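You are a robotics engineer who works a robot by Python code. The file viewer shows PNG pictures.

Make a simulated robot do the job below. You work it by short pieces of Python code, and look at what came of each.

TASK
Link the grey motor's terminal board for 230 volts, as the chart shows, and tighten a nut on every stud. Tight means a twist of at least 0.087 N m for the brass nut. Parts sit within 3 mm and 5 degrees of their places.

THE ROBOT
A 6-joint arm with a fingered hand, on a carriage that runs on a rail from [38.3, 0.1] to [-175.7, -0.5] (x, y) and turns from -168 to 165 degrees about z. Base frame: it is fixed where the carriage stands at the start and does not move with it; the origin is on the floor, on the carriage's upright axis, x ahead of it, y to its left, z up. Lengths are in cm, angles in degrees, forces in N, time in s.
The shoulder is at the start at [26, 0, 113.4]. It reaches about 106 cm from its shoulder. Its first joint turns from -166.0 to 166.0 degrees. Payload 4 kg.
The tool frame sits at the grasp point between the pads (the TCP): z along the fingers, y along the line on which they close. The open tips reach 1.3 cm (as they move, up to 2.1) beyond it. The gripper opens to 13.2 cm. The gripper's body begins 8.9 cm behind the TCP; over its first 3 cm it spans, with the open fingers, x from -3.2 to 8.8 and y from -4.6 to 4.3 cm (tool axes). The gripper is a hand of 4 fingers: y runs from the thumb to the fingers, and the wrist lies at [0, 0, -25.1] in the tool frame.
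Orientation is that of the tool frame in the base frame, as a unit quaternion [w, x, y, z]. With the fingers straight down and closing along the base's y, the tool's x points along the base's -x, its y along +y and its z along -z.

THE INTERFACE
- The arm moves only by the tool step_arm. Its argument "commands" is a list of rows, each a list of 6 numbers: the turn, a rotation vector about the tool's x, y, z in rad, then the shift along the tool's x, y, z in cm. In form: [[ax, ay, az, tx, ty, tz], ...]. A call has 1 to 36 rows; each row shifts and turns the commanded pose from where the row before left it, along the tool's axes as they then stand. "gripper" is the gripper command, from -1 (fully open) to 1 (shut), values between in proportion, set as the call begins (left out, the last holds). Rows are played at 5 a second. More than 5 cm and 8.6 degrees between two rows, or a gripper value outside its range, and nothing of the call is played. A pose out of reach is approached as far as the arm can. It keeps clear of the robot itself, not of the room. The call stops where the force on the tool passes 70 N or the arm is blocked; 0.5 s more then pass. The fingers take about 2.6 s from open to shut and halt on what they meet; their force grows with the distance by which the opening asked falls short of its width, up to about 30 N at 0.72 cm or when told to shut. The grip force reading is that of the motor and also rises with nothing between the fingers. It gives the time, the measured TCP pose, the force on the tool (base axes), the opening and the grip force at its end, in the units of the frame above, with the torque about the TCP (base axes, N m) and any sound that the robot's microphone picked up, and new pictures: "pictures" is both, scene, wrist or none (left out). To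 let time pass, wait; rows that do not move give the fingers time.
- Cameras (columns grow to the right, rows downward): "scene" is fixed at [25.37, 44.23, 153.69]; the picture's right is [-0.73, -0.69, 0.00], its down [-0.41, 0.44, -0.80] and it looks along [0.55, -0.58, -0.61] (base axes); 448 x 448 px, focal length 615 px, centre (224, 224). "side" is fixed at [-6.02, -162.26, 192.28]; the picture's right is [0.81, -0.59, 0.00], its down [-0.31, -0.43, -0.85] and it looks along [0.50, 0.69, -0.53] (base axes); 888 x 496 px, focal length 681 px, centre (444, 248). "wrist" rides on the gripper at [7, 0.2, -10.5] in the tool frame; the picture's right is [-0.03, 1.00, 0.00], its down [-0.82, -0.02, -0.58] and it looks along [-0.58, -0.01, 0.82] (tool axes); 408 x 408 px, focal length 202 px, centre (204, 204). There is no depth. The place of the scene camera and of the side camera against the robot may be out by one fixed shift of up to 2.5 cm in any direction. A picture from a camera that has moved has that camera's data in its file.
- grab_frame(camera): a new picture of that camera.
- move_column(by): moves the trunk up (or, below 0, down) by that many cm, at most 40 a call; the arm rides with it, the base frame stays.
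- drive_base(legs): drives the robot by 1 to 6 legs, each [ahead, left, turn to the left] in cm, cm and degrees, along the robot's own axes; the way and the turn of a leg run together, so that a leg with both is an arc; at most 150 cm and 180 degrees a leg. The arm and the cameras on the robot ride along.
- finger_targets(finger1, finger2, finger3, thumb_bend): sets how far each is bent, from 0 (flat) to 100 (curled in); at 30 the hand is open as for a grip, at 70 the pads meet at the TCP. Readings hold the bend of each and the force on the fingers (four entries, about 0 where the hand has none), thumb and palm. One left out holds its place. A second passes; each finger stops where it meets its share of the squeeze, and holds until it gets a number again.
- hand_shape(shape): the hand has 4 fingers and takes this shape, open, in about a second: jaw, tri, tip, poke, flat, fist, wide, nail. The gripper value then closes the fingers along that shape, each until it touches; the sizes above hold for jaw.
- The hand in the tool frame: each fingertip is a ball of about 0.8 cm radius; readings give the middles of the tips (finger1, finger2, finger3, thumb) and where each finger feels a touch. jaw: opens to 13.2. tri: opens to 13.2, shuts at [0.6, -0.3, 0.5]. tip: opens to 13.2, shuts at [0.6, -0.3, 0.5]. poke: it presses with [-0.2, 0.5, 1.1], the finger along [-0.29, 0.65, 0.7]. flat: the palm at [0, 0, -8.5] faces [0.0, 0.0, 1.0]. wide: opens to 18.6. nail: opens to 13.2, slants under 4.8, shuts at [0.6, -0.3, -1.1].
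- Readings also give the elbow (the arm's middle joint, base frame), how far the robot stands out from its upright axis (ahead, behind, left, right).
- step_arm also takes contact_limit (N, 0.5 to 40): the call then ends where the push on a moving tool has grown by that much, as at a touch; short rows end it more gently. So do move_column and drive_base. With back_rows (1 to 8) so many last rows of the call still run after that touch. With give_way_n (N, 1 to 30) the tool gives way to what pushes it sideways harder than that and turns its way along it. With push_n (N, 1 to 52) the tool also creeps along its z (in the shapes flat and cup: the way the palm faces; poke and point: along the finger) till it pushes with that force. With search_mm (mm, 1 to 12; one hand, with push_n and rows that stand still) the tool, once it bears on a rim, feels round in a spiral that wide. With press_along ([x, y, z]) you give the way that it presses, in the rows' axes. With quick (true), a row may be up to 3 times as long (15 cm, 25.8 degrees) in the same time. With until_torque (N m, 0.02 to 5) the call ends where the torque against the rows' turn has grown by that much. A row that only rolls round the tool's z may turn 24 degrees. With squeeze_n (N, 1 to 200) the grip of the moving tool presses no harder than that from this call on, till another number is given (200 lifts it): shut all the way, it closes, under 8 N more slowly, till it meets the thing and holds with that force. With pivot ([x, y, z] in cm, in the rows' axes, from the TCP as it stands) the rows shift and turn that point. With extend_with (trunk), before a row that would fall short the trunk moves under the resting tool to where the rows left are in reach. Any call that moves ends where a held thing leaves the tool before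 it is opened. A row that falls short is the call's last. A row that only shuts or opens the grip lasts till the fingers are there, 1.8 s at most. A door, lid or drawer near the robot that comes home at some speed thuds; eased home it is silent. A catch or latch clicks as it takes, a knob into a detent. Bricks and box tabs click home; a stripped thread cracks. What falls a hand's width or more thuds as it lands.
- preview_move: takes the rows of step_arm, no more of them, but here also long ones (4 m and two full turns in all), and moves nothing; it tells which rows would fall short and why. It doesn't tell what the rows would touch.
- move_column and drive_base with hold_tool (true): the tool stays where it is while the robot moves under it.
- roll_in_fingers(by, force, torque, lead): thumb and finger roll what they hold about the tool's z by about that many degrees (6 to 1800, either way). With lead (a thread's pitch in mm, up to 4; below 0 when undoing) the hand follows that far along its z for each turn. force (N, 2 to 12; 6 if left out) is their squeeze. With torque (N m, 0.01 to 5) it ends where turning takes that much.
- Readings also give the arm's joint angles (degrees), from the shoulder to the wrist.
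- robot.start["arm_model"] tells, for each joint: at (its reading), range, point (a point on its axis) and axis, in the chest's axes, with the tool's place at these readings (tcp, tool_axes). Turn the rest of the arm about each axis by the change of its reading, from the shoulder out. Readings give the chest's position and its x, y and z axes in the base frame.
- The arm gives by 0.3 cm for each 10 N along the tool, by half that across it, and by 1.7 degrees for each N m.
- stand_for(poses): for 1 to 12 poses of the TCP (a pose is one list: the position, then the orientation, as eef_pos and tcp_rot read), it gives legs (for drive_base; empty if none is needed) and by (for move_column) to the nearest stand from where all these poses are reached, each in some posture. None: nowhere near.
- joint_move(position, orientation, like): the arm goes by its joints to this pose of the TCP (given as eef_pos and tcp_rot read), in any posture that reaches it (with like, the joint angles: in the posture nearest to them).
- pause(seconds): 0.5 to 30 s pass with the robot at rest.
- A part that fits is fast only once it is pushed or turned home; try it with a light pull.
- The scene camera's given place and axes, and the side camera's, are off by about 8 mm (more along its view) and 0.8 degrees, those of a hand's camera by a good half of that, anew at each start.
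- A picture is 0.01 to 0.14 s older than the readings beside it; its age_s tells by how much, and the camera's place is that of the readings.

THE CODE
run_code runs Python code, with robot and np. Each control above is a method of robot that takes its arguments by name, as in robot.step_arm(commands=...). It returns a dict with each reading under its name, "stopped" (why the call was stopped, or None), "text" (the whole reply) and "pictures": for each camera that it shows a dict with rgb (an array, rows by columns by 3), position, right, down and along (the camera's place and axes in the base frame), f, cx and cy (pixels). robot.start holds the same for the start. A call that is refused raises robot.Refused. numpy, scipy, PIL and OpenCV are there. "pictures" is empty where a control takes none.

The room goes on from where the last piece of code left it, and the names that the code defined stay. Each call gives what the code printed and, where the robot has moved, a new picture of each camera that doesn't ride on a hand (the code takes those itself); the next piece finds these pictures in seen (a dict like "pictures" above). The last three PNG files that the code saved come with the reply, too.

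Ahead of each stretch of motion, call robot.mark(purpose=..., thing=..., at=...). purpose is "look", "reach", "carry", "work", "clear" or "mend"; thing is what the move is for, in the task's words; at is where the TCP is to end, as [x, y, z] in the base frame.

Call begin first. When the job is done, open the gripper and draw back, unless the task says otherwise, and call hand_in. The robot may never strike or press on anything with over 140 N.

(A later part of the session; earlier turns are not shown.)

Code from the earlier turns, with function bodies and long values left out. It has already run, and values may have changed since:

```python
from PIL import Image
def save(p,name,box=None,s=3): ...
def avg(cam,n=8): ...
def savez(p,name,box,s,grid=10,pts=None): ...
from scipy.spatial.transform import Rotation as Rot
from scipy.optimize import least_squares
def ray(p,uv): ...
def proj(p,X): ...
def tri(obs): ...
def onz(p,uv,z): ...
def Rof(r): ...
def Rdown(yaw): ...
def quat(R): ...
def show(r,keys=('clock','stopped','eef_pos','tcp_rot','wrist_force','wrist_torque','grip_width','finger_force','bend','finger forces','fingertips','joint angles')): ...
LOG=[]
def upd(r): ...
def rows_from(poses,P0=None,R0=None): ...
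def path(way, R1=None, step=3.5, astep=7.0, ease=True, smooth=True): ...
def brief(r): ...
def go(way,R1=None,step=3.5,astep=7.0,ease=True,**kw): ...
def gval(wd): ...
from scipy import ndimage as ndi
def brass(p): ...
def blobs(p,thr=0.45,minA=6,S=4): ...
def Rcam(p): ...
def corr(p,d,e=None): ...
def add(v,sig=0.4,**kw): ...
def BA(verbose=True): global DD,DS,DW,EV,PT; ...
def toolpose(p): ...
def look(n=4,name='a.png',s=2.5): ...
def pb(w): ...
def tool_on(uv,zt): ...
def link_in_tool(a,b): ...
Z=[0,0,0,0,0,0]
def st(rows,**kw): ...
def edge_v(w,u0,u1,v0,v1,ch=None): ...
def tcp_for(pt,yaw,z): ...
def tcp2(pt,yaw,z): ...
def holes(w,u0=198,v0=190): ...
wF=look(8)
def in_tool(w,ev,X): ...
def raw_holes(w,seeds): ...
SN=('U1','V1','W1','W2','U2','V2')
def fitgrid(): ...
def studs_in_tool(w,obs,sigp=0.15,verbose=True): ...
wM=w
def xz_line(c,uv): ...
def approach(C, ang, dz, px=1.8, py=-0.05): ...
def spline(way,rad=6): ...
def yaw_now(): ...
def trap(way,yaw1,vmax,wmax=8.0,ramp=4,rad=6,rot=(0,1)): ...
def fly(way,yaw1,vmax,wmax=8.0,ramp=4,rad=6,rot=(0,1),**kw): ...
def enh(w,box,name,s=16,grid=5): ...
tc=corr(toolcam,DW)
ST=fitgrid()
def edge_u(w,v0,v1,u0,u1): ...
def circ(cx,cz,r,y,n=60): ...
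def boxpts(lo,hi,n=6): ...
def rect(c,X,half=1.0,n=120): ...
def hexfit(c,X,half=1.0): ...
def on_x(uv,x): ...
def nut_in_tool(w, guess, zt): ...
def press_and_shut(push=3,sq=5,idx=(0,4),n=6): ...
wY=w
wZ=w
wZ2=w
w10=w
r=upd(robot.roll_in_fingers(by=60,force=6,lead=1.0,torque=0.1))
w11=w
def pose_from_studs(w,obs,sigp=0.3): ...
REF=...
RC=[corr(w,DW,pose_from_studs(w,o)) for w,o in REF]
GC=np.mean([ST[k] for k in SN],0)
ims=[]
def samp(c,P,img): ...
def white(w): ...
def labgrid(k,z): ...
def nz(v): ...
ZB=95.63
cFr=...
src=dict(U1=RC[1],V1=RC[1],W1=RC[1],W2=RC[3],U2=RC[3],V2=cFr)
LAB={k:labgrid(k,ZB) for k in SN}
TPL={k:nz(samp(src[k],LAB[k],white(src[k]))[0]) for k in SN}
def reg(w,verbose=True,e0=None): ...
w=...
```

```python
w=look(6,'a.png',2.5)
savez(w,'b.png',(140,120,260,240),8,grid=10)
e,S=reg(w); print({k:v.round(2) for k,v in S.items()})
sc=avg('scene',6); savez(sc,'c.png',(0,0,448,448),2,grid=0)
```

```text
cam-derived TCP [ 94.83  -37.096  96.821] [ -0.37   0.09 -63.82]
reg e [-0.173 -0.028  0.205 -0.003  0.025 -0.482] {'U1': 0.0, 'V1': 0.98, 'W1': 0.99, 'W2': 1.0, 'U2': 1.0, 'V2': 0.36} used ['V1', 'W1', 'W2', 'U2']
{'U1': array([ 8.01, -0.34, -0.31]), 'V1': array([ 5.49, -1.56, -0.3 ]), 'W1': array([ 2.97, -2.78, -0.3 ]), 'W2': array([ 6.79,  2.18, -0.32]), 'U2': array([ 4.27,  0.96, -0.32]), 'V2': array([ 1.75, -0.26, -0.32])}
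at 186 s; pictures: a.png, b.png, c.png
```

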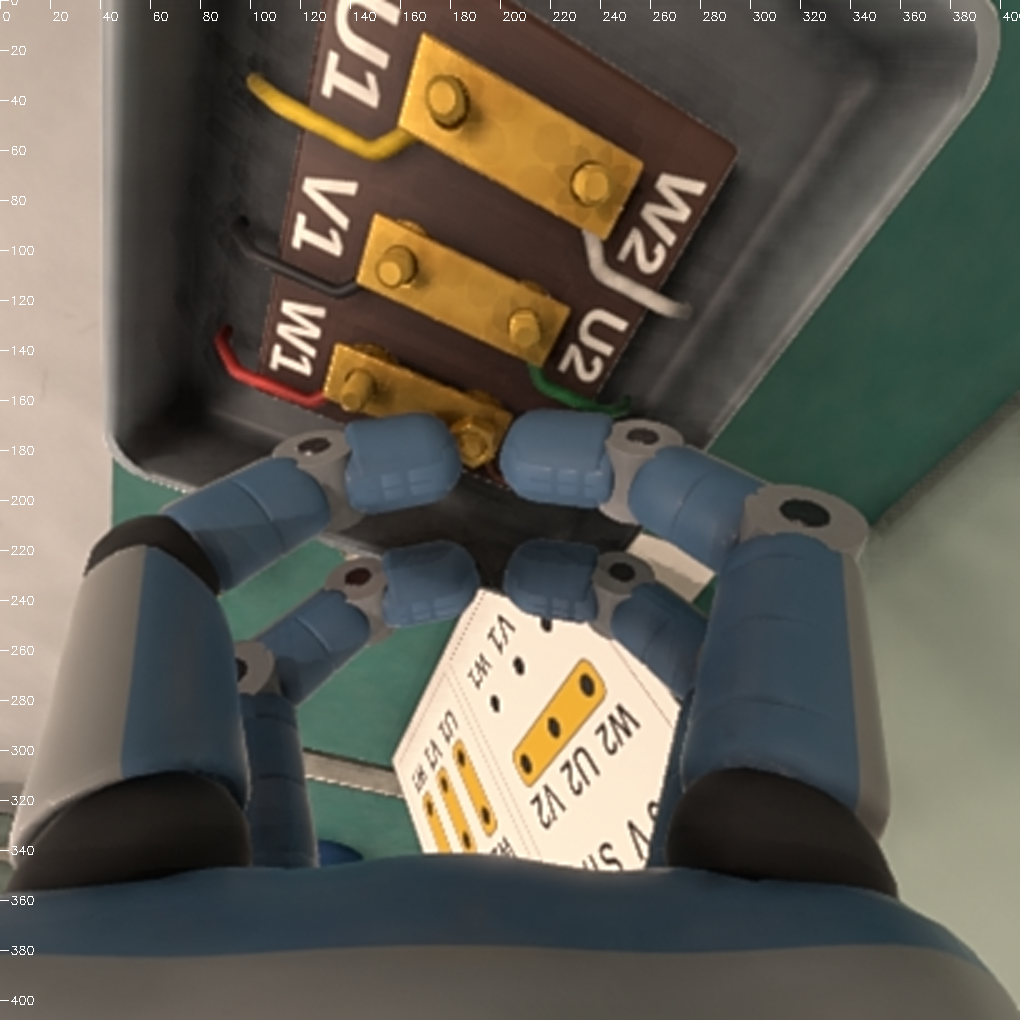

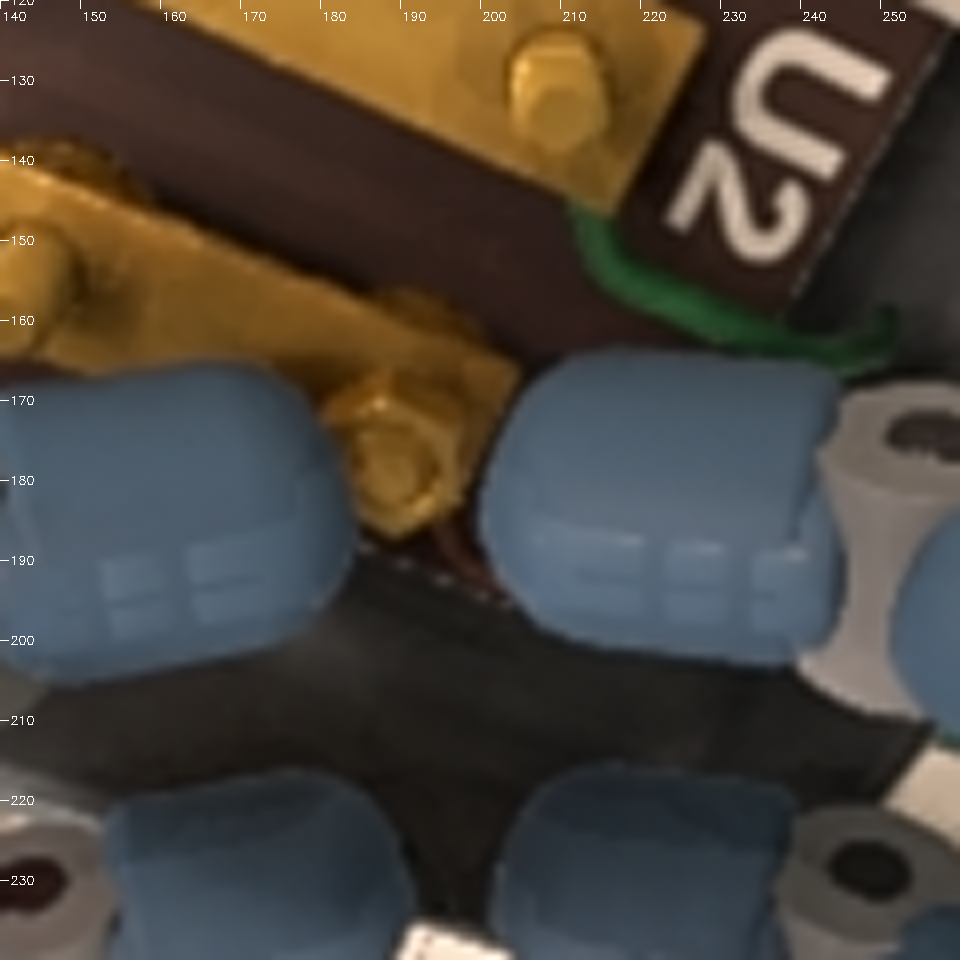

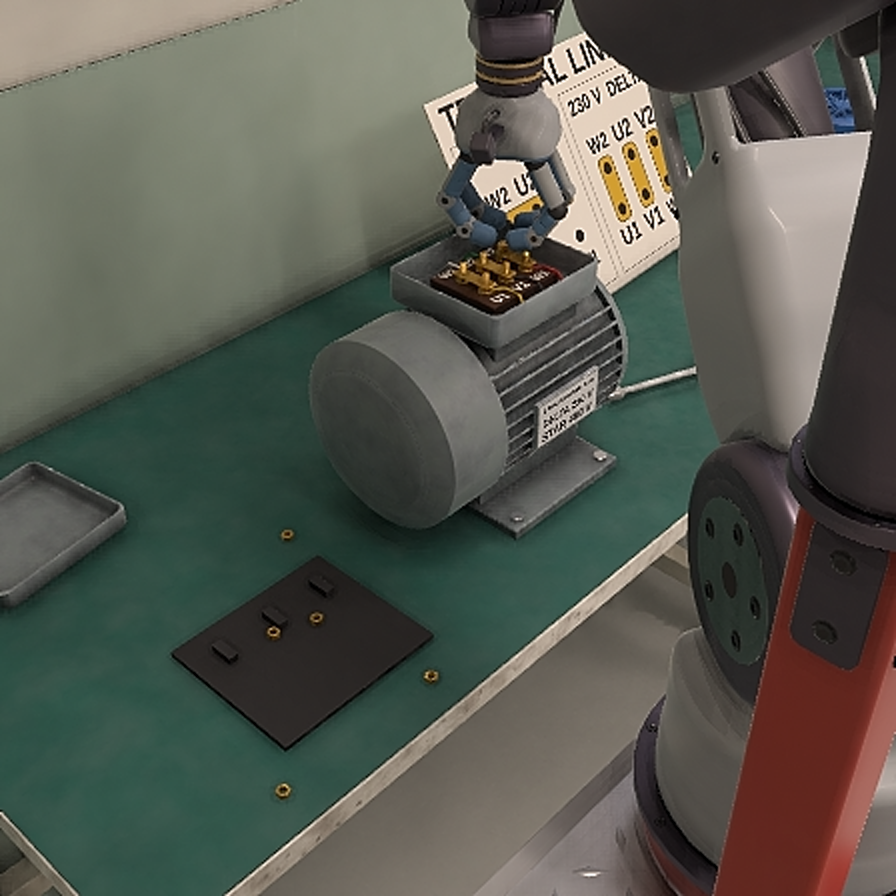

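```python
for r in LOG[-32:]:
    R=Rof(r); y=(R*Rdown(0).inv()).as_euler('xyz',degrees=True)[2]
    print(r['clock'],r['eef_pos'],round(y,1),'w',r['grip_width'],'ff',r['finger forces'],'tips',r['fingertips'][0],r['fingertips'][3],'touch',r.get('touch'),'F',r['wrist_force'],r['wrist_torque'],r['stopped'])
```

```text
118.7 [75.83, -20.04, 73.75] 25.2 w 0.31 ff [0.0, 3.7, 3.8, 0.0, 0.1, 0.0] tips [1.76, 0.51, -1.11] [1.81, -0.77, -1.08] touch [None, [-1.77, 0.74, -0.42], [-1.83, -0.76, -0.37], None] F [1.2, -0.2, 0.6] [0.0, -0.03, 0.0] stopped in row 7: the held thing left the tool; the commanded pose is now the measured one
119.9 [75.97, -20.16, 76.43] 25.3 w 0.31 ff [0.0, 3.3, 3.3, 0.1, 0.0, 0.0] tips [1.76, 0.51, -1.11] [1.81, -0.77, -1.08] touch [None, [-1.83, 0.65, -0.36], [-1.85, -0.65, -0.43], None] F [0.0, -0.1, 0.3] [-0.04, 0.04, 0.02] None
126.0 [84.43, -35.59, 99.8] -0.2 w 0.31 ff [0.0, 3.2, 3.2, 0.0, 0.0, 0.0] tips [1.76, 0.51, -1.11] [1.81, -0.77, -1.08] touch [None, [-1.78, 0.67, -0.36], [-1.79, -0.76, -0.39], None] F [-0.4, -0.4, -0.2] [-0.01, -0.01, 0.0] None
127.9 [90.45, -35.69, 97.75] 0.3 w 0.31 ff [0.1, 3.2, 3.2, 0.1, 0.0, 0.1] tips [1.76, 0.51, -1.11] [1.81, -0.77, -1.08] touch [None, [-1.76, 0.61, -0.4], [-1.78, -0.7, -0.38], None] F [0.0, -0.1, -0.4] [0.01, -0.05, -0.01] None
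128.4 [90.64, -35.55, 97.13] 0.3 w 0.31 ff [0.0, 3.2, 3.2, 0.0, 0.0, 0.1] tips [1.76, 0.51, -1.11] [1.81, -0.77, -1.08] touch [None, [-1.79, 0.74, -0.4], [-1.82, -0.69, -0.35], None] F [-0.8, -0.3, 0.0] [0.04, -0.02, -0.02] None
129.5 [90.72, -35.6, 97.08] 0.3 w 0.31 ff [0.0, 3.3, 3.4, 0.0, 0.1, 0.0] tips [1.76, 0.51, -1.11] [1.81, -0.77, -1.08] touch [None, [-1.85, 0.68, -0.39], [-1.75, -0.74, -0.37], None] F [0.3, 0.0, -0.1] [0.01, 0.0, -0.02] stopped in row 3: the force on the tool changed by as much as was asked; the commanded pose now lies on the row's line, as far along as the tool got
131.2 [90.74, -35.49, 96.59] 0.3 w 0.31 ff [0.0, 2.6, 3.8, 0.0, 0.0, 0.0] tips [1.76, 0.51, -1.11] [1.81, -0.77, -1.08] touch [None, [-1.88, 0.72, -0.43], [-1.87, -0.73, -0.41], None] F [0.1, -1.9, 0.3] [-0.02, 0.02, -0.02] None
132.2 [90.73, -35.45, 96.57] 0.3 w 1.56 ff [0.1, 0.0, 0.1, 0.0, 0.0, 0.1] tips [1.8, 1.63, -1.14] [1.75, -1.72, -1.09] touch None F [-1.0, -0.2, -0.1] [0.02, 0.0, 0.01] None
133.1 [90.6, -35.46, 99.54] 0.3 w 1.9 ff [0.0, 0.0, 0.1, 0.0, 0.1, 0.0] tips [1.78, 1.81, -1.04] [1.79, -1.84, -1.16] touch None F [-0.2, -0.2, -0.2] [0.0, 0.01, 0.0] None
136.9 [90.17, 12.45, 81.83] 25.3 w 1.91 ff [0.1, 0.1, 0.1, 0.1, 0.1, 0.0] tips [1.78, 1.81, -1.04] [1.79, -1.84, -1.16] touch None F [0.2, 0.9, 0.2] [0.0, -0.02, 0.02] None
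137.8 [90.21, 12.42, 81.84] 25.3 w 13.06 ff [0.0, 0.1, 0.0, 0.1, 0.0, 0.1] tips [1.72, 7.28, 0.53] [1.77, -7.19, 0.66] touch None F [-0.6, -0.3, 0.1] [-0.02, -0.01, -0.02] None
140.1 [90.24, 12.37, 76.79] 25.3 w 2.45 ff [0.0, 0.0, 0.0, 0.0, 0.1, 0.0] tips [1.72, 1.64, 0.48] [1.8, -2.14, 0.46] touch None F [0.2, 0.2, -0.5] [-0.02, 0.0, 0.0] None
140.9 [90.28, 12.65, 75.56] 25.3 w 1.93 ff [0.1, 0.0, 0.0, 0.0, 0.0, 0.0] tips [1.71, 1.85, 0.49] [1.83, -1.75, 0.54] touch None F [0.6, 0.4, -0.5] [0.02, 0.03, -0.02] None
142.2 [90.33, 12.78, 75.34] 25.3 w 2.01 ff [0.8, 0.1, 0.8, 0.0, 0.5, 0.0] tips [1.78, 1.67, 0.49] [1.83, -1.75, 0.54] touch [[1.99, 1.65, 1.4], None, [-1.67, -1.66, 1.38], [2.02, -1.99, 1.42]] F [-0.8, 0.7, 2.7] [-0.01, 0.0, -0.01] None
144.0 [90.31, 12.55, 75.58] 25.3 w 0.01 ff [0.0, 0.0, 0.0, 0.0, 6.3, 0.1] tips [1.77, 0.72, 0.42] [1.76, -0.5, 0.41] touch [None, None, None, [1.74, -0.18, 0.82]] F [0.0, -0.6, 5.1] [-0.06, 0.06, 0.01] None
144.8 [90.31, 12.56, 75.58] 25.3 w 0.01 ff [0.0, 0.0, 0.0, 0.0, 0.0, 0.0] tips [1.77, 0.72, 0.42] [1.76, -0.5, 0.41] touch None F [0.2, 0.4, 3.9] [-0.03, 0.11, 0.02] None
145.6 [90.31, 12.56, 75.58] 25.3 w 0.01 ff [0.0, 0.0, 0.0, 0.0, 0.0, 0.1] tips [1.77, 0.72, 0.42] [1.76, -0.5, 0.41] touch None F [-1.0, 1.5, 3.0] [-0.08, 0.05, 0.01] None
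146.4 [90.31, 12.56, 75.58] 25.3 w 0.01 ff [0.1, 0.0, 0.1, 0.0, 0.0, 0.1] tips [1.77, 0.72, 0.42] [1.76, -0.5, 0.41] touch None F [0.3, 0.6, 3.7] [-0.05, 0.04, 0.03] None
147.4 [90.41, 12.56, 77.89] 25.3 w 1.41 ff [0.0, 0.1, 0.1, 0.1, 0.0, 0.1] tips [1.78, 1.55, 0.54] [1.75, -1.54, 0.52] touch None F [-0.4, 0.4, 0.7] [0.01, 0.05, -0.01] None
148.3 [90.41, 12.57, 77.87] 25.3 w 12.24 ff [0.1, 0.0, 0.0, 0.0, 0.0, 0.0] tips [1.78, 7.32, 0.51] [1.81, -7.3, 0.49] touch None F [0.5, -0.3, 0.1] [0.01, 0.02, -0.01] None
153.2 [90.29, 12.67, 75.17] 25.3 w 2.13 ff [0.0, 0.0, 0.0, 0.0, 0.1, 0.0] tips [1.85, 1.87, -1.08] [1.79, -1.85, -1.13] touch None F [0.0, 0.7, -0.1] [-0.01, 0.0, 0.03] None
153.9 [90.47, 12.71, 73.68] 25.3 w 2.13 ff [0.0, 0.0, 0.1, 0.1, 0.0, 0.1] tips [1.85, 1.87, -1.08] [1.79, -1.85, -1.13] touch None F [0.4, -0.2, 0.2] [-0.02, 0.0, -0.01] None
154.9 [90.42, 12.58, 73.74] 25.3 w 2.14 ff [0.5, 0.5, 0.6, 0.1, 0.8, 0.0] tips [1.85, 1.87, -1.08] [1.79, -1.85, -1.13] touch [[1.79, 1.86, -0.36], [-1.81, 1.82, -0.33], [-1.66, -1.68, -0.25], [1.79, -1.8, -0.33]] F [-0.4, 0.0, 2.5] [0.0, -0.01, 0.04] None
156.5 [90.39, 12.64, 73.66] 25.3 w 0.43 ff [4.6, 0.0, 0.0, 0.2, 4.2, 0.0] tips [1.75, 1.07, -1.19] [1.83, -1.18, -1.24] touch [[1.89, 0.5, -0.78], None, None, [1.82, -0.46, -0.9]] F [0.0, 0.5, 1.6] [-0.03, 0.04, 0.01] None
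157.7 [90.33, 12.63, 76.32] 25.3 w 0.3 ff [3.4, 0.0, 0.0, 0.1, 3.4, 0.0] tips [1.81, 1.0, -1.13] [1.7, -1.16, -1.05] touch [[1.99, 0.35, -0.45], None, None, [1.93, -0.59, -0.47]] F [-0.3, 1.2, 0.2] [-0.03, -0.01, -0.01] None
163.4 [92.12, -7.83, 100.98] 5.4 w 0.27 ff [4.1, 0.1, 0.0, 0.0, 4.0, 0.0] tips [1.81, 1.0, -1.13] [1.85, -1.02, -1.14] touch [[1.88, 0.5, -0.39], None, None, [1.84, -0.42, -0.35]] F [-0.4, -0.2, -0.4] [-0.01, 0.01, 0.01] None
168.2 [95.64, -35.69, 99.21] -0.2 w 0.27 ff [4.0, 0.0, 0.0, 0.0, 4.1, 0.0] tips [1.81, 1.0, -1.13] [1.85, -1.02, -1.14] touch [[1.87, 0.5, -0.4], None, None, [1.93, -0.47, -0.33]] F [-0.8, -0.4, 0.0] [0.02, 0.0, 0.02] None
168.9 [95.98, -35.58, 97.45] -0.2 w 0.27 ff [4.1, 0.1, 0.0, 0.0, 4.0, 0.1] tips [1.81, 1.0, -1.13] [1.85, -1.02, -1.14] touch [[1.93, 0.53, -0.38], None, None, [1.87, -0.53, -0.45]] F [0.3, 0.0, -0.5] [0.0, 0.03, -0.01] None
171.2 [95.67, -35.47, 96.81] -0.2 w 0.23 ff [4.4, 0.0, 0.1, 0.0, 4.3, 0.1] tips [1.81, 1.0, -1.13] [1.85, -1.02, -1.14] touch [[1.97, 0.45, -0.32], None, None, [1.97, -0.49, -0.37]] F [-0.2, 0.1, -0.2] [-0.02, 0.01, 0.02] None
172.7 [95.19, -36.94, 96.69] -45.3 w 0.2 ff [4.2, 0.0, 0.1, 0.0, 6.0, 0.0] tips [1.81, 1.0, -1.13] [1.83, -1.05, -1.15] touch [[1.94, 0.34, -0.41], None, None, [1.99, -0.55, -0.4]] F [-0.2, -1.9, 3.3] [0.03, 0.05, 0.05] None
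173.9 [95.17, -36.94, 96.69] -45.5 w 0.23 ff [4.0, 0.0, 0.0, 0.0, 4.9, 0.0] tips [1.81, 1.0, -1.13] [1.83, -1.05, -1.15] touch [[1.89, 0.4, -0.41], None, None, [1.96, -0.58, -0.37]] F [-0.4, -0.9, 1.0] [0.01, 0.03, 0.03] stopped in row 4: the force on the tool changed by as much as was asked; the commanded pose now lies on the row's line, as far along as the tool got
185.7 [94.82, -37.17, 97.01] -63.6 w 0.68 ff [0.0, 0.1, 0.0, 0.0, 3.7, 0.0] tips [1.8, 1.13, -1.18] [1.77, -1.29, -1.03] touch [None, None, None, [1.72, -0.76, -0.29]] F [-3.5, -2.2, 0.3] [0.02, 0.01, 0.1] the twist at the wrist rose to the torque asked for
at 186 s; pictures: none, as the robot has not moved
```

```python
robot.mark(purpose='work',thing='brass nut on stud V2',at=[94.65,-37.3,96.6])
r=st([[0,0,0,-0.07,-0.19,0],Z,[0,0,0,0,0,0.12],[0,0,0,0,0,0.10]],gripper=gval(1.0))
w=look(4,None); e,S=reg(w); print(S['V2'].round(2))
savez(w,'a.png',(140,120,260,240),8,grid=10); W0=w
```

```text
{'clock': 186.7, 'stopped': None, 'eef_pos': [94.83, -37.18, 96.72], 'wrist_force': [-2.4, -0.9, 1.4], 'wrist_torque': [0.03, -0.01, 0.02], 'grip_width': 0.94, 'finger_force': 0.0, 'finger forces': [0.1, 0.1, 0.1, 0.0, 2.3, 0.0], 'fingertips': [[1.85, 1.36, -1.13], [-1.81, 1.25, -1.11], [-1.83, -1.27, -1.1], [1.78, -1.23, -1.19]]} rot [ -0.38   0.17 -63.6 ]
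   >> ['touch: [-, -, -, [1.62, -0.74, -0.52]]', "joints allow a turn about the tool's z of: [230.0, -110.0]"]
cam-derived TCP [ 94.547 -37.083  96.885] [ -0.32   0.13 -63.8 ]
reg e [ 0.015 -0.077  0.018 -0.006  0.021 -0.507] {'U1': 0.0, 'V1': 0.98, 'W1': 0.99, 'W2': 0.99, 'U2': 0.99, 'V2': 0.36} used ['V1', 'W1', 'W2', 'U2']
[ 1.74 -0.16 -0.44]
at 187 s; pictures: scene, side, a.png
```

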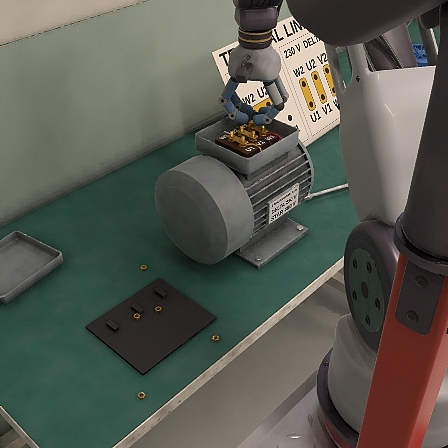

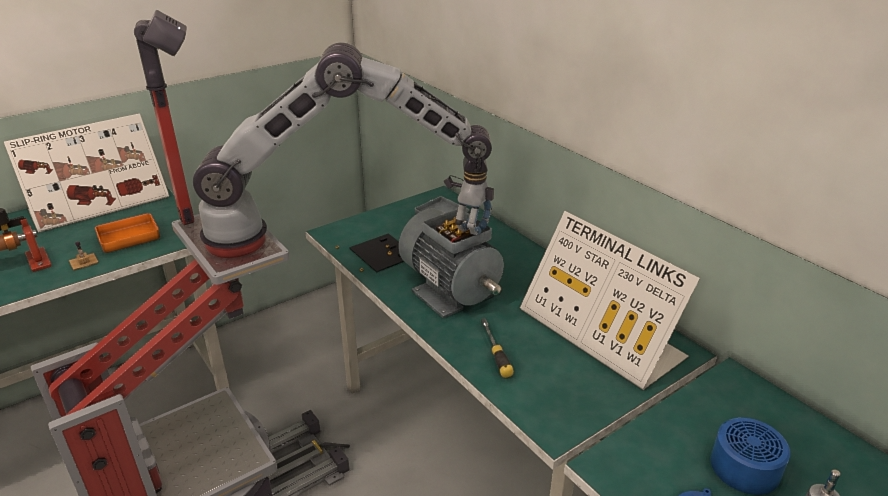

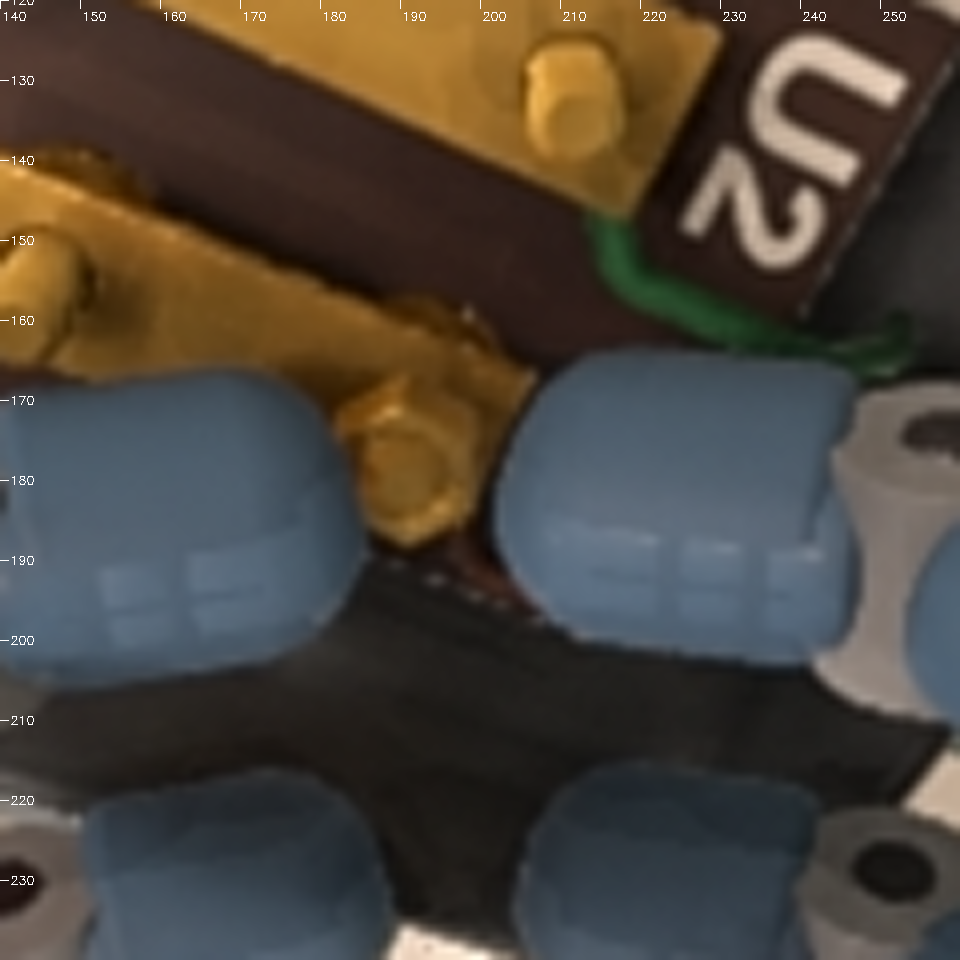

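```python
r=st([[0,0,0,-0.08,-0.12,0.03],Z])
r=upd(robot.roll_in_fingers(by=45,force=6,lead=1)); brief(r)
w=look(4,None); e,S=reg(w); print(S['V2'].round(2))
savez(w,'a.png',(140,120,260,240),8,grid=10)
```

```text
{'clock': 187.4, 'stopped': None, 'eef_pos': [94.72, -37.25, 96.6], 'wrist_force': [0.4, -0.9, 0.0], 'wrist_torque': [-0.01, 0.02, -0.01], 'grip_width': 0.94, 'finger_force': 0.1, 'finger forces': [0.0, 0.0, 0.0, 0.1, 0.8, 0.0], 'fingertips': [[1.85, 1.36, -1.13], [-1.81, 1.25, -1.11], [-1.83, -1.27, -1.1], [1.84, -1.25, -1.21]]} rot [ -0.38   0.17 -63.76]
   >> ['touch: [-, -, -, [1.86, -0.61, -0.6]]', "joints allow a turn about the tool's z of: [230.0, -110.0]"]
{'clock': 197.4, 'stopped': 'the grip shut on nothing', 'eef_pos': [94.17, -37.48, 96.83], 'wrist_force': [-1.6, 0.0, -0.2], 'wrist_torque': [0.02, -0.02, 0.03], 'grip_width': 0.0, 'finger_force': 6.3, 'finger forces': [0.0, 0.0, 0.1, 0.1, 0.0, 0.0], 'fingertips': [[1.86, 0.29, -1.38], [-1.82, 0.62, -1.15], [-1.73, -0.6, -1.07], [1.85, -1.15, -0.95]]} rot [ -0.57  -0.03 -80.51]
   >> ['mean force: [-3.71, -0.52, -0.07]', 'fingers rolled: 18.0', 'strokes: 1', 'stopped: the grip shut on nothing']
cam-derived TCP [ 94.005 -37.544  96.828] [ -0.37  -0.14 -80.59]
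reg e [-0.04   0.117  0.216  0.123  0.042 -0.417] {'U1': 0.97, 'V1': 0.98, 'W1': 0.99, 'W2': 0.98, 'U2': 0.99, 'V2': 0.29} used ['U1', 'V1', 'W1', 'W2', 'U2']
[ 1.75 -0.03 -0.32]
at 197 s; pictures: scene, side, a.png
```

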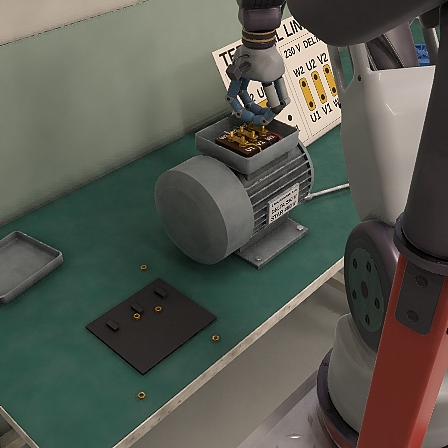

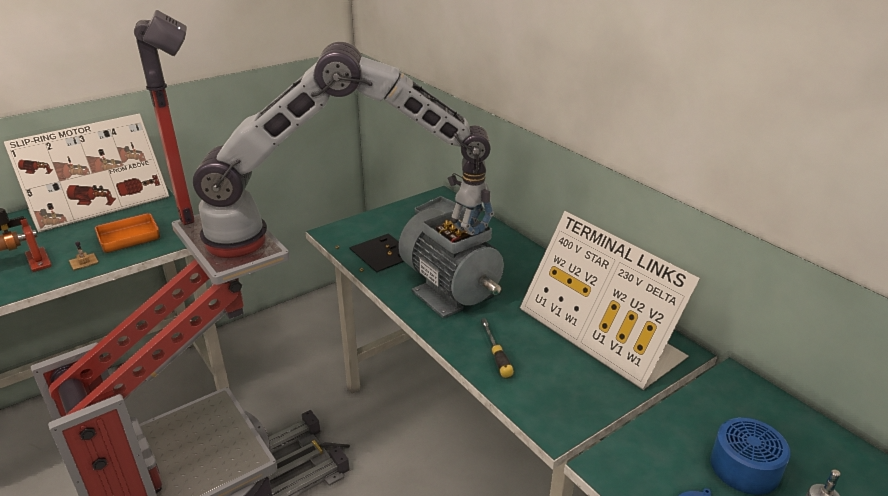

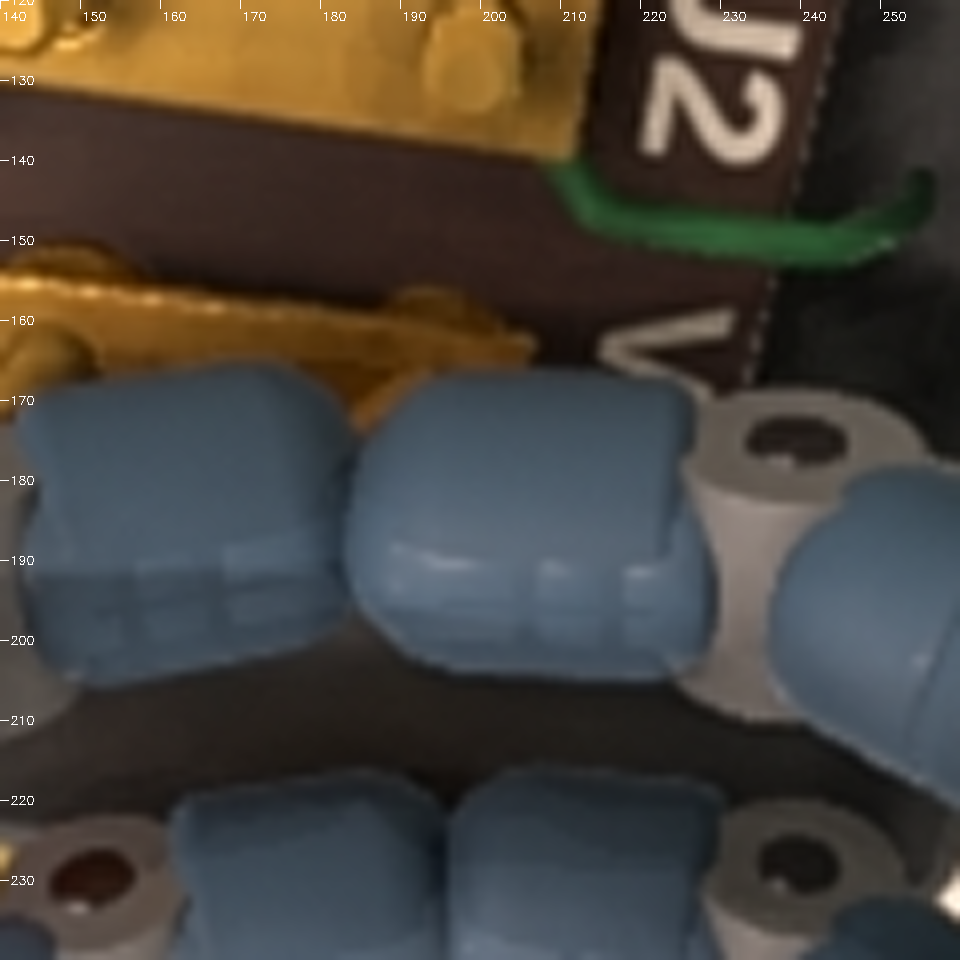

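```python
PN=np.array([1.82,-0.03,-0.37])
V={}   # commanded pose about the stud: yaw, tilts, and the nails' middle against the stud's top (world axes)
def Rv(th,al=0,be=0): return Rdown(th)*Rot.from_rotvec(np.radians([be,-al,0]))
def vpose(s): R=Rv(s['th'],s['al'],s['be']); return np.array(s['g'])-R.apply(PN),R
def vrows(states):
    P,R=vpose(V); rows=[]
    for s in states:
        P2,R2=vpose(s); rows.append(list((R.inv()*R2).as_rotvec())+list(R.inv().apply(P2-P))); P,R=P2,R2
    return rows
def vs(**kw): s=dict(V); s.update(kw); s['g']=np.array(s['g'],float); return s
def vrun(states,quiet=False,**kw):
    r=upd(robot.step_arm(commands=[[float(v) for v in x] for x in vrows(states)],**kw))
    V.update(states[-1])
    if not quiet or r['stopped']: short(r)
    return r
def short(r):
    print('t',r['clock'],'yaw',round(yaw_now(),1),'w',r['grip_width'],'ff',[r['finger forces'][i] for i in (0,4,1,2)],'F',r.get('mean force',r['wrist_force']),'T',r['wrist_torque'],'touch',r.get('touch'),r['stopped'] or '', [l for l in r['text'].split('\n') if 'sound' in l or 'heard' in l] or '')
def vmeas(k,n=3,verbose=False):
    w=avg('wrist',n); e,S=reg(w,verbose); R=Rv(V['th'],V['al'],V['be'])
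    return R.apply(PN-S[k]),S[k],w
def swing(th1,z1,al=None,be=None,lift=0.45,wq=22,gxy=(0,0)):
    # open fingers: up a little, round to th1, and down to z1
    al=V['al'] if al is None else al; be=V['be'] if be is None else be
    th0,a0,b0,g0=V['th'],V['al'],V['be'],V['g']; n=max(2,int(np.ceil(abs(th1-th0)/wq)))
    top=max(g0[2],z1)+lift; out=[vs(),vs(g=[g0[0],g0[1],top],th=th0+np.sign(th1-th0)*2)]
    for u in np.linspace(0,1,n+2)[1:]:
        q=0.5*u+0.5*(u*u*(3-2*u))
        out.append(vs(th=th0+(th1-th0)*q,al=a0+(al-a0)*q,be=b0+(be-b0)*q,g=[g0[0]+(gxy[0]-g0[0])*q,g0[1]+(gxy[1]-g0[1])*q,top]))
    out.append(vs(th=th1,al=al,be=be,g=[gxy[0],gxy[1],z1]))
    return out
V.update(th=-80.5,al=0,be=0,g=np.zeros(3)); V['g']=Rv(-80.5).apply(PN-S['V2']); print(V)
robot.mark(purpose='work',thing='brass nut on stud V2',at=[95.2,-34.5,96.7])
s=swing(39.5,-0.25,lift=0.25)
print(np.round(vrows(s),2))
r=vrun(s,gripper=gval(1.3),quick=True)
g,St,w=vmeas('V2',4,True); print('g',g.round(2),'stud in tool',St.round(2))
savez(w,'a.png',(140,120,260,240),8,grid=10); savez(w,'b.png',(0,0,408,408),2,grid=0)
```

```text
{'th': -80.5, 'al': 0, 'be': 0, 'g': array([-0.012,  0.065,  0.051])}
[[ 0.    0.    0.    0.    0.    0.  ]
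 [ 0.    0.   -0.03  0.    0.06 -0.25]
 [ 0.    0.   -0.17  0.03  0.31 -0.  ]
 [ 0.    0.   -0.3   0.08  0.53  0.  ]
 [ 0.    0.   -0.35  0.11  0.62  0.  ]
 [ 0.    0.   -0.37  0.13  0.65  0.  ]
 [ 0.    0.   -0.35  0.12  0.62  0.  ]
 [ 0.    0.   -0.3   0.09  0.53 -0.  ]
 [ 0.    0.   -0.21  0.05  0.37  0.  ]
 [ 0.    0.    0.    0.    0.    0.55]]
t 200.5 yaw 39.4 w 1.25 ff [0.0, 0.0, 0.1, 0.1] F [0.0, -0.2, 1.2] T [0.02, 0.0, -0.02] touch None  
reg e [-0.302 -0.335  0.272  0.02   0.009 -0.082] {'U1': 0.99, 'V1': 1.0, 'W1': 1.0, 'W2': 0.14, 'U2': 0.65, 'V2': 0.4} used ['U1', 'V1', 'W1']
g [-0.09 -0.2  -0.19] stud in tool [ 1.62  0.07 -0.56]
at 201 s; pictures: scene, side, a.png, b.png
```

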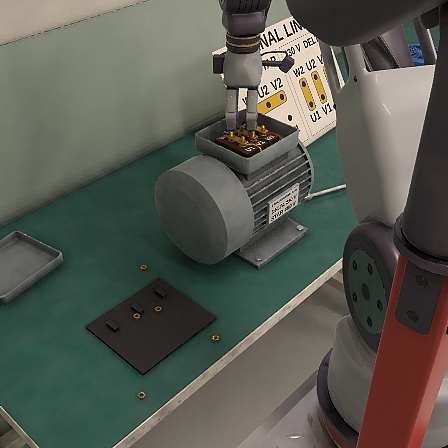

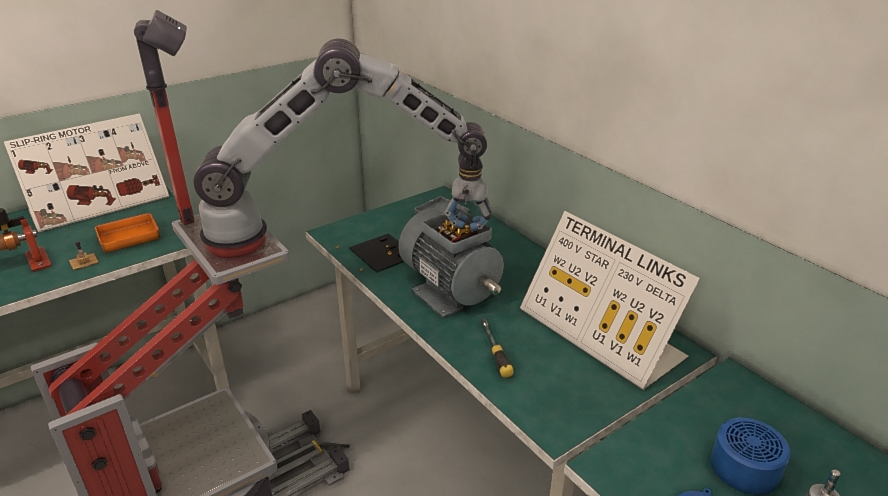

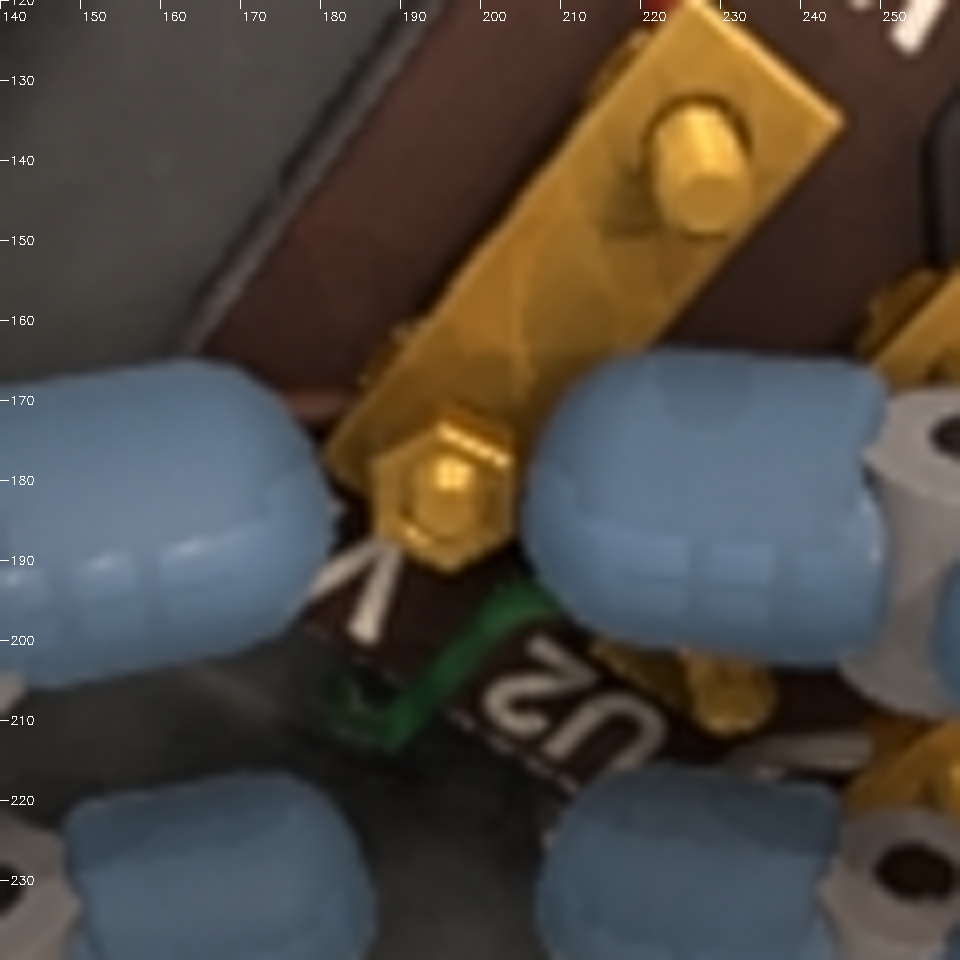

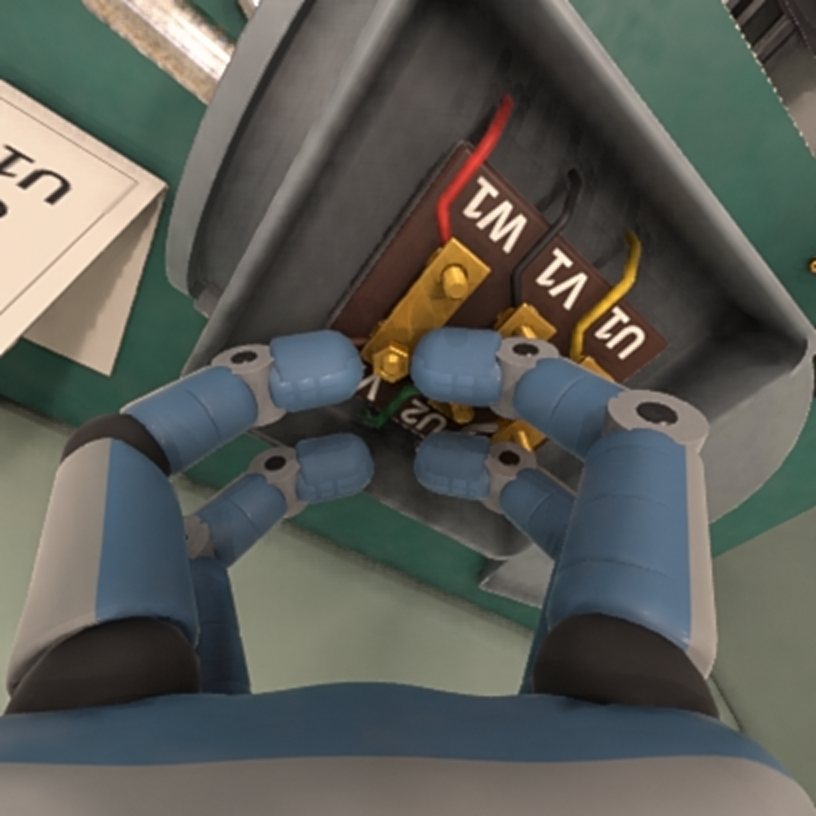

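```python
HIST=[('V2',39.5,g.copy(),V['g'].copy())]; WS=[w]
V['g']=g
def turn(th1,z1,step=8.3,gxy=None):
    th0,g0=V['th'],V['g']; g1=np.array([g0[0],g0[1],z1]) if gxy is None else np.array([gxy[0],gxy[1],z1])
    d=abs(th1-th0); n=int(np.ceil(d/step+0.8)); inc=np.ones(n); inc[0]=inc[-1]=0.6; u=np.cumsum(inc)/inc.sum()
    return [vs(th=th0+(th1-th0)*q,g=g0+(g1-g0)*q) for q in u]
s0=vs(g=[0,0,-0.32])
r=vrun([s0,s0,s0],gripper=1,squeeze_n=4)
g,St,w=vmeas('V2',3); print('g',g.round(2),'stud in tool',St.round(2))
savez(w,'a.png',(140,120,260,240),8,grid=10)
if min(r['finger forces'][0],r['finger forces'][4])>1.5:
    r=vrun(turn(-140.5,-0.37),contact_limit=8)
    g,St,w=vmeas('V2',4,True); print('g',g.round(2),'stud in tool',St.round(2))
    savez(w,'b.png',(140,120,260,240),8,grid=10); savez(w,'c.png',(0,0,408,408),2,grid=0)
```

```text
t 201.6 yaw 39.4 w 0.31 ff [4.1, 2.7, 0.0, 0.0] F [-0.02, -0.04, 1.16] T [-0.03, 0.04, -0.04] touch [[1.78, 0.44, -0.68], None, None, [1.79, -0.53, -0.66]]  
g [-0.03  0.04 -0.26] stud in tool [ 1.82 -0.08 -0.63]
t 206.6 yaw -140.8 w 0.37 ff [5.4, 7.1, 0.0, 0.0] F [-3.0, -1.5, 4.6] T [0.03, -0.03, 0.04] touch [[1.67, 0.41, -0.5], None, None, [1.85, -0.65, -0.54]]  
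reg e [ 0.069 -0.016  0.106 -0.006  0.001 -0.121] {'U1': 0.72, 'V1': 0.08, 'W1': 0.64, 'W2': 0.99, 'U2': 0.99, 'V2': 0.7} used ['W2', 'U2']
g [ 0.2   0.03 -0.27] stud in tool [ 1.65 -0.13 -0.64]
at 207 s; pictures: scene, side, a.png, b.png, c.png
```

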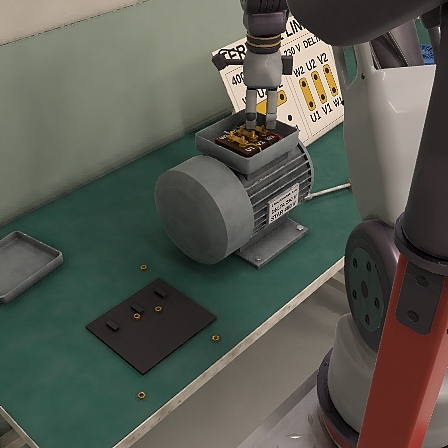

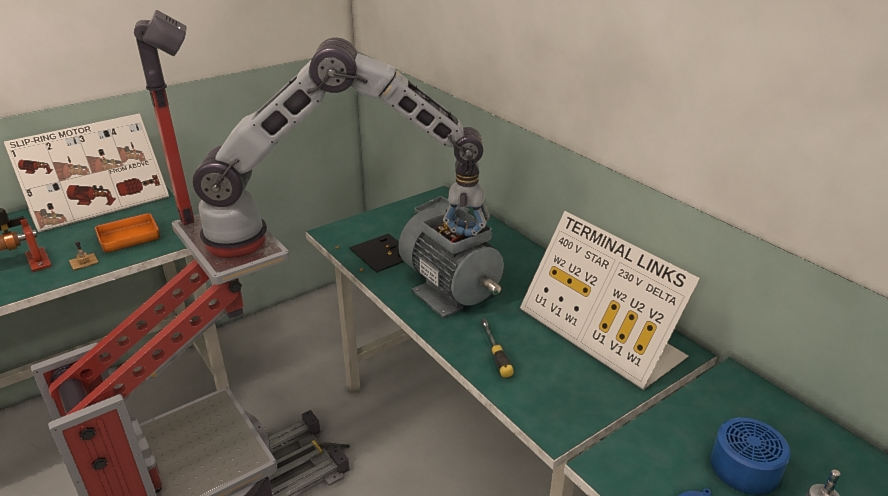

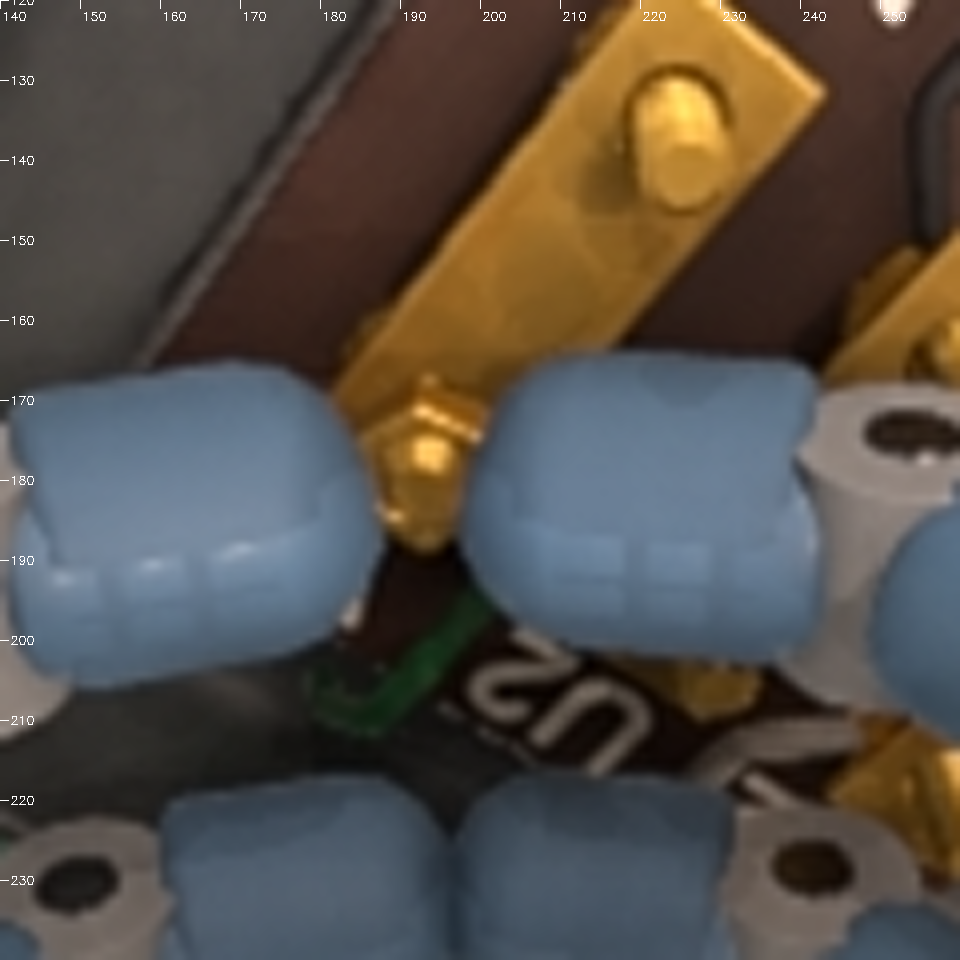

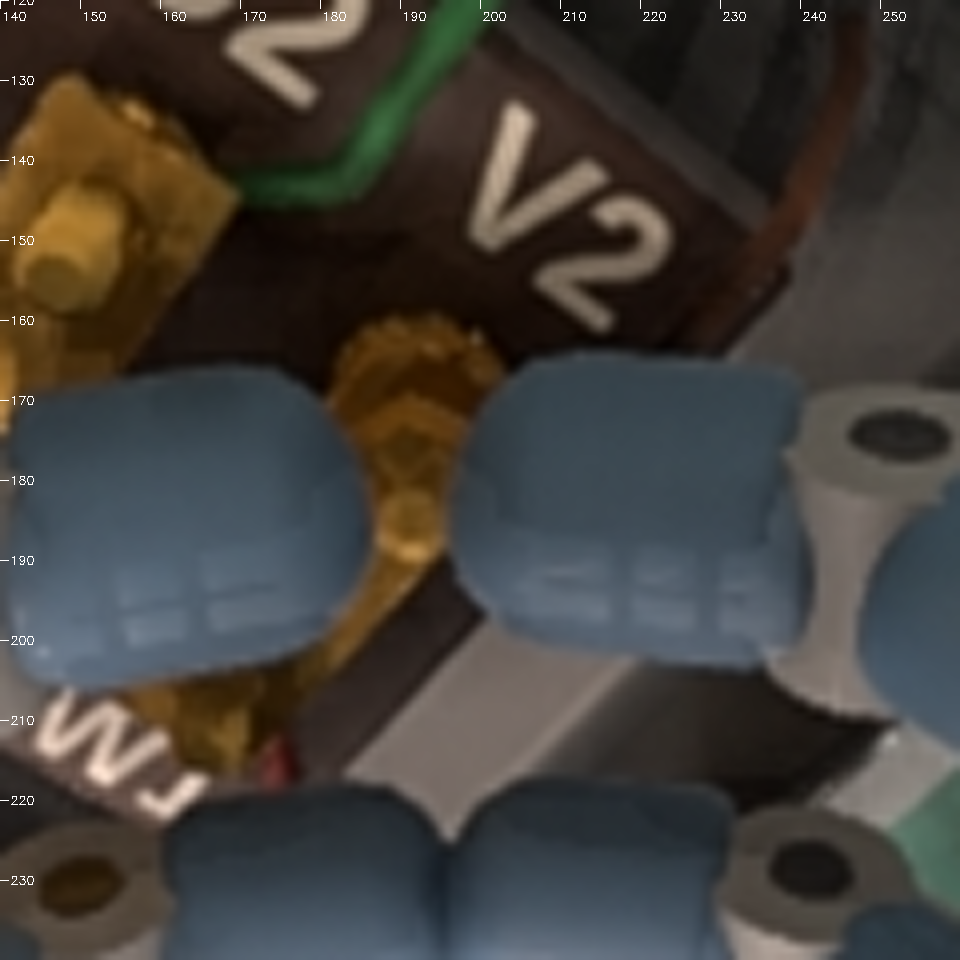

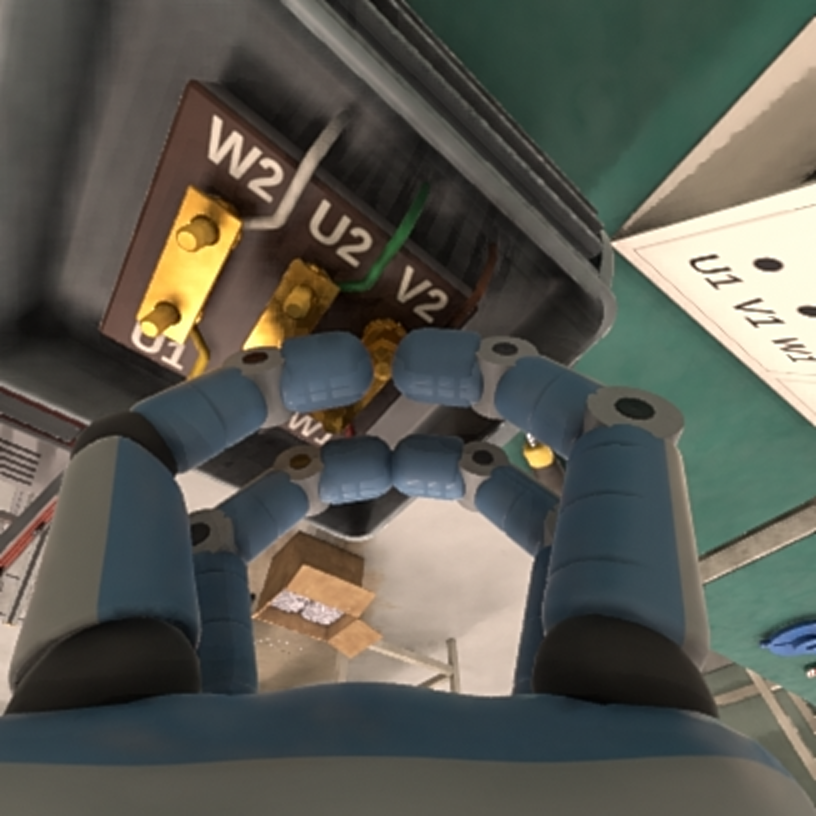

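```python
HIST.append(('V2',-140.5,g.copy(),V['g'].copy()))
r=vrun(swing(39.5,-0.37,lift=0.45),gripper=gval(1.3),quick=True)
g,St,w=vmeas('V2',5,True); print('g',g.round(2),'stud in tool',St.round(2))
HIST.append(('V2',39.5,g.copy(),V['g'].copy())); WS.append(w)
savez(w,'a.png',(170,155,220,205),18,grid=5); savez(WS[0],'b.png',(170,155,220,205),18,grid=5)
```

```text
t 210.8 yaw 39.5 w 1.22 ff [0.4, 0.0, 0.0, 0.0] F [-0.3, 0.2, 1.5] T [0.0, 0.01, 0.0] touch [[2.04, 3.93, -0.88], None, None, None]  
reg e [-0.24  -0.298  0.167  0.005  0.007 -0.005] {'U1': 0.99, 'V1': 1.0, 'W1': 1.0, 'W2': 0.12, 'U2': 0.65, 'V2': 0.4} used ['U1', 'V1', 'W1']
g [ 0.01 -0.13 -0.27] stud in tool [ 1.75  0.07 -0.64]
at 211 s; pictures: scene, side, a.png, b.png
```

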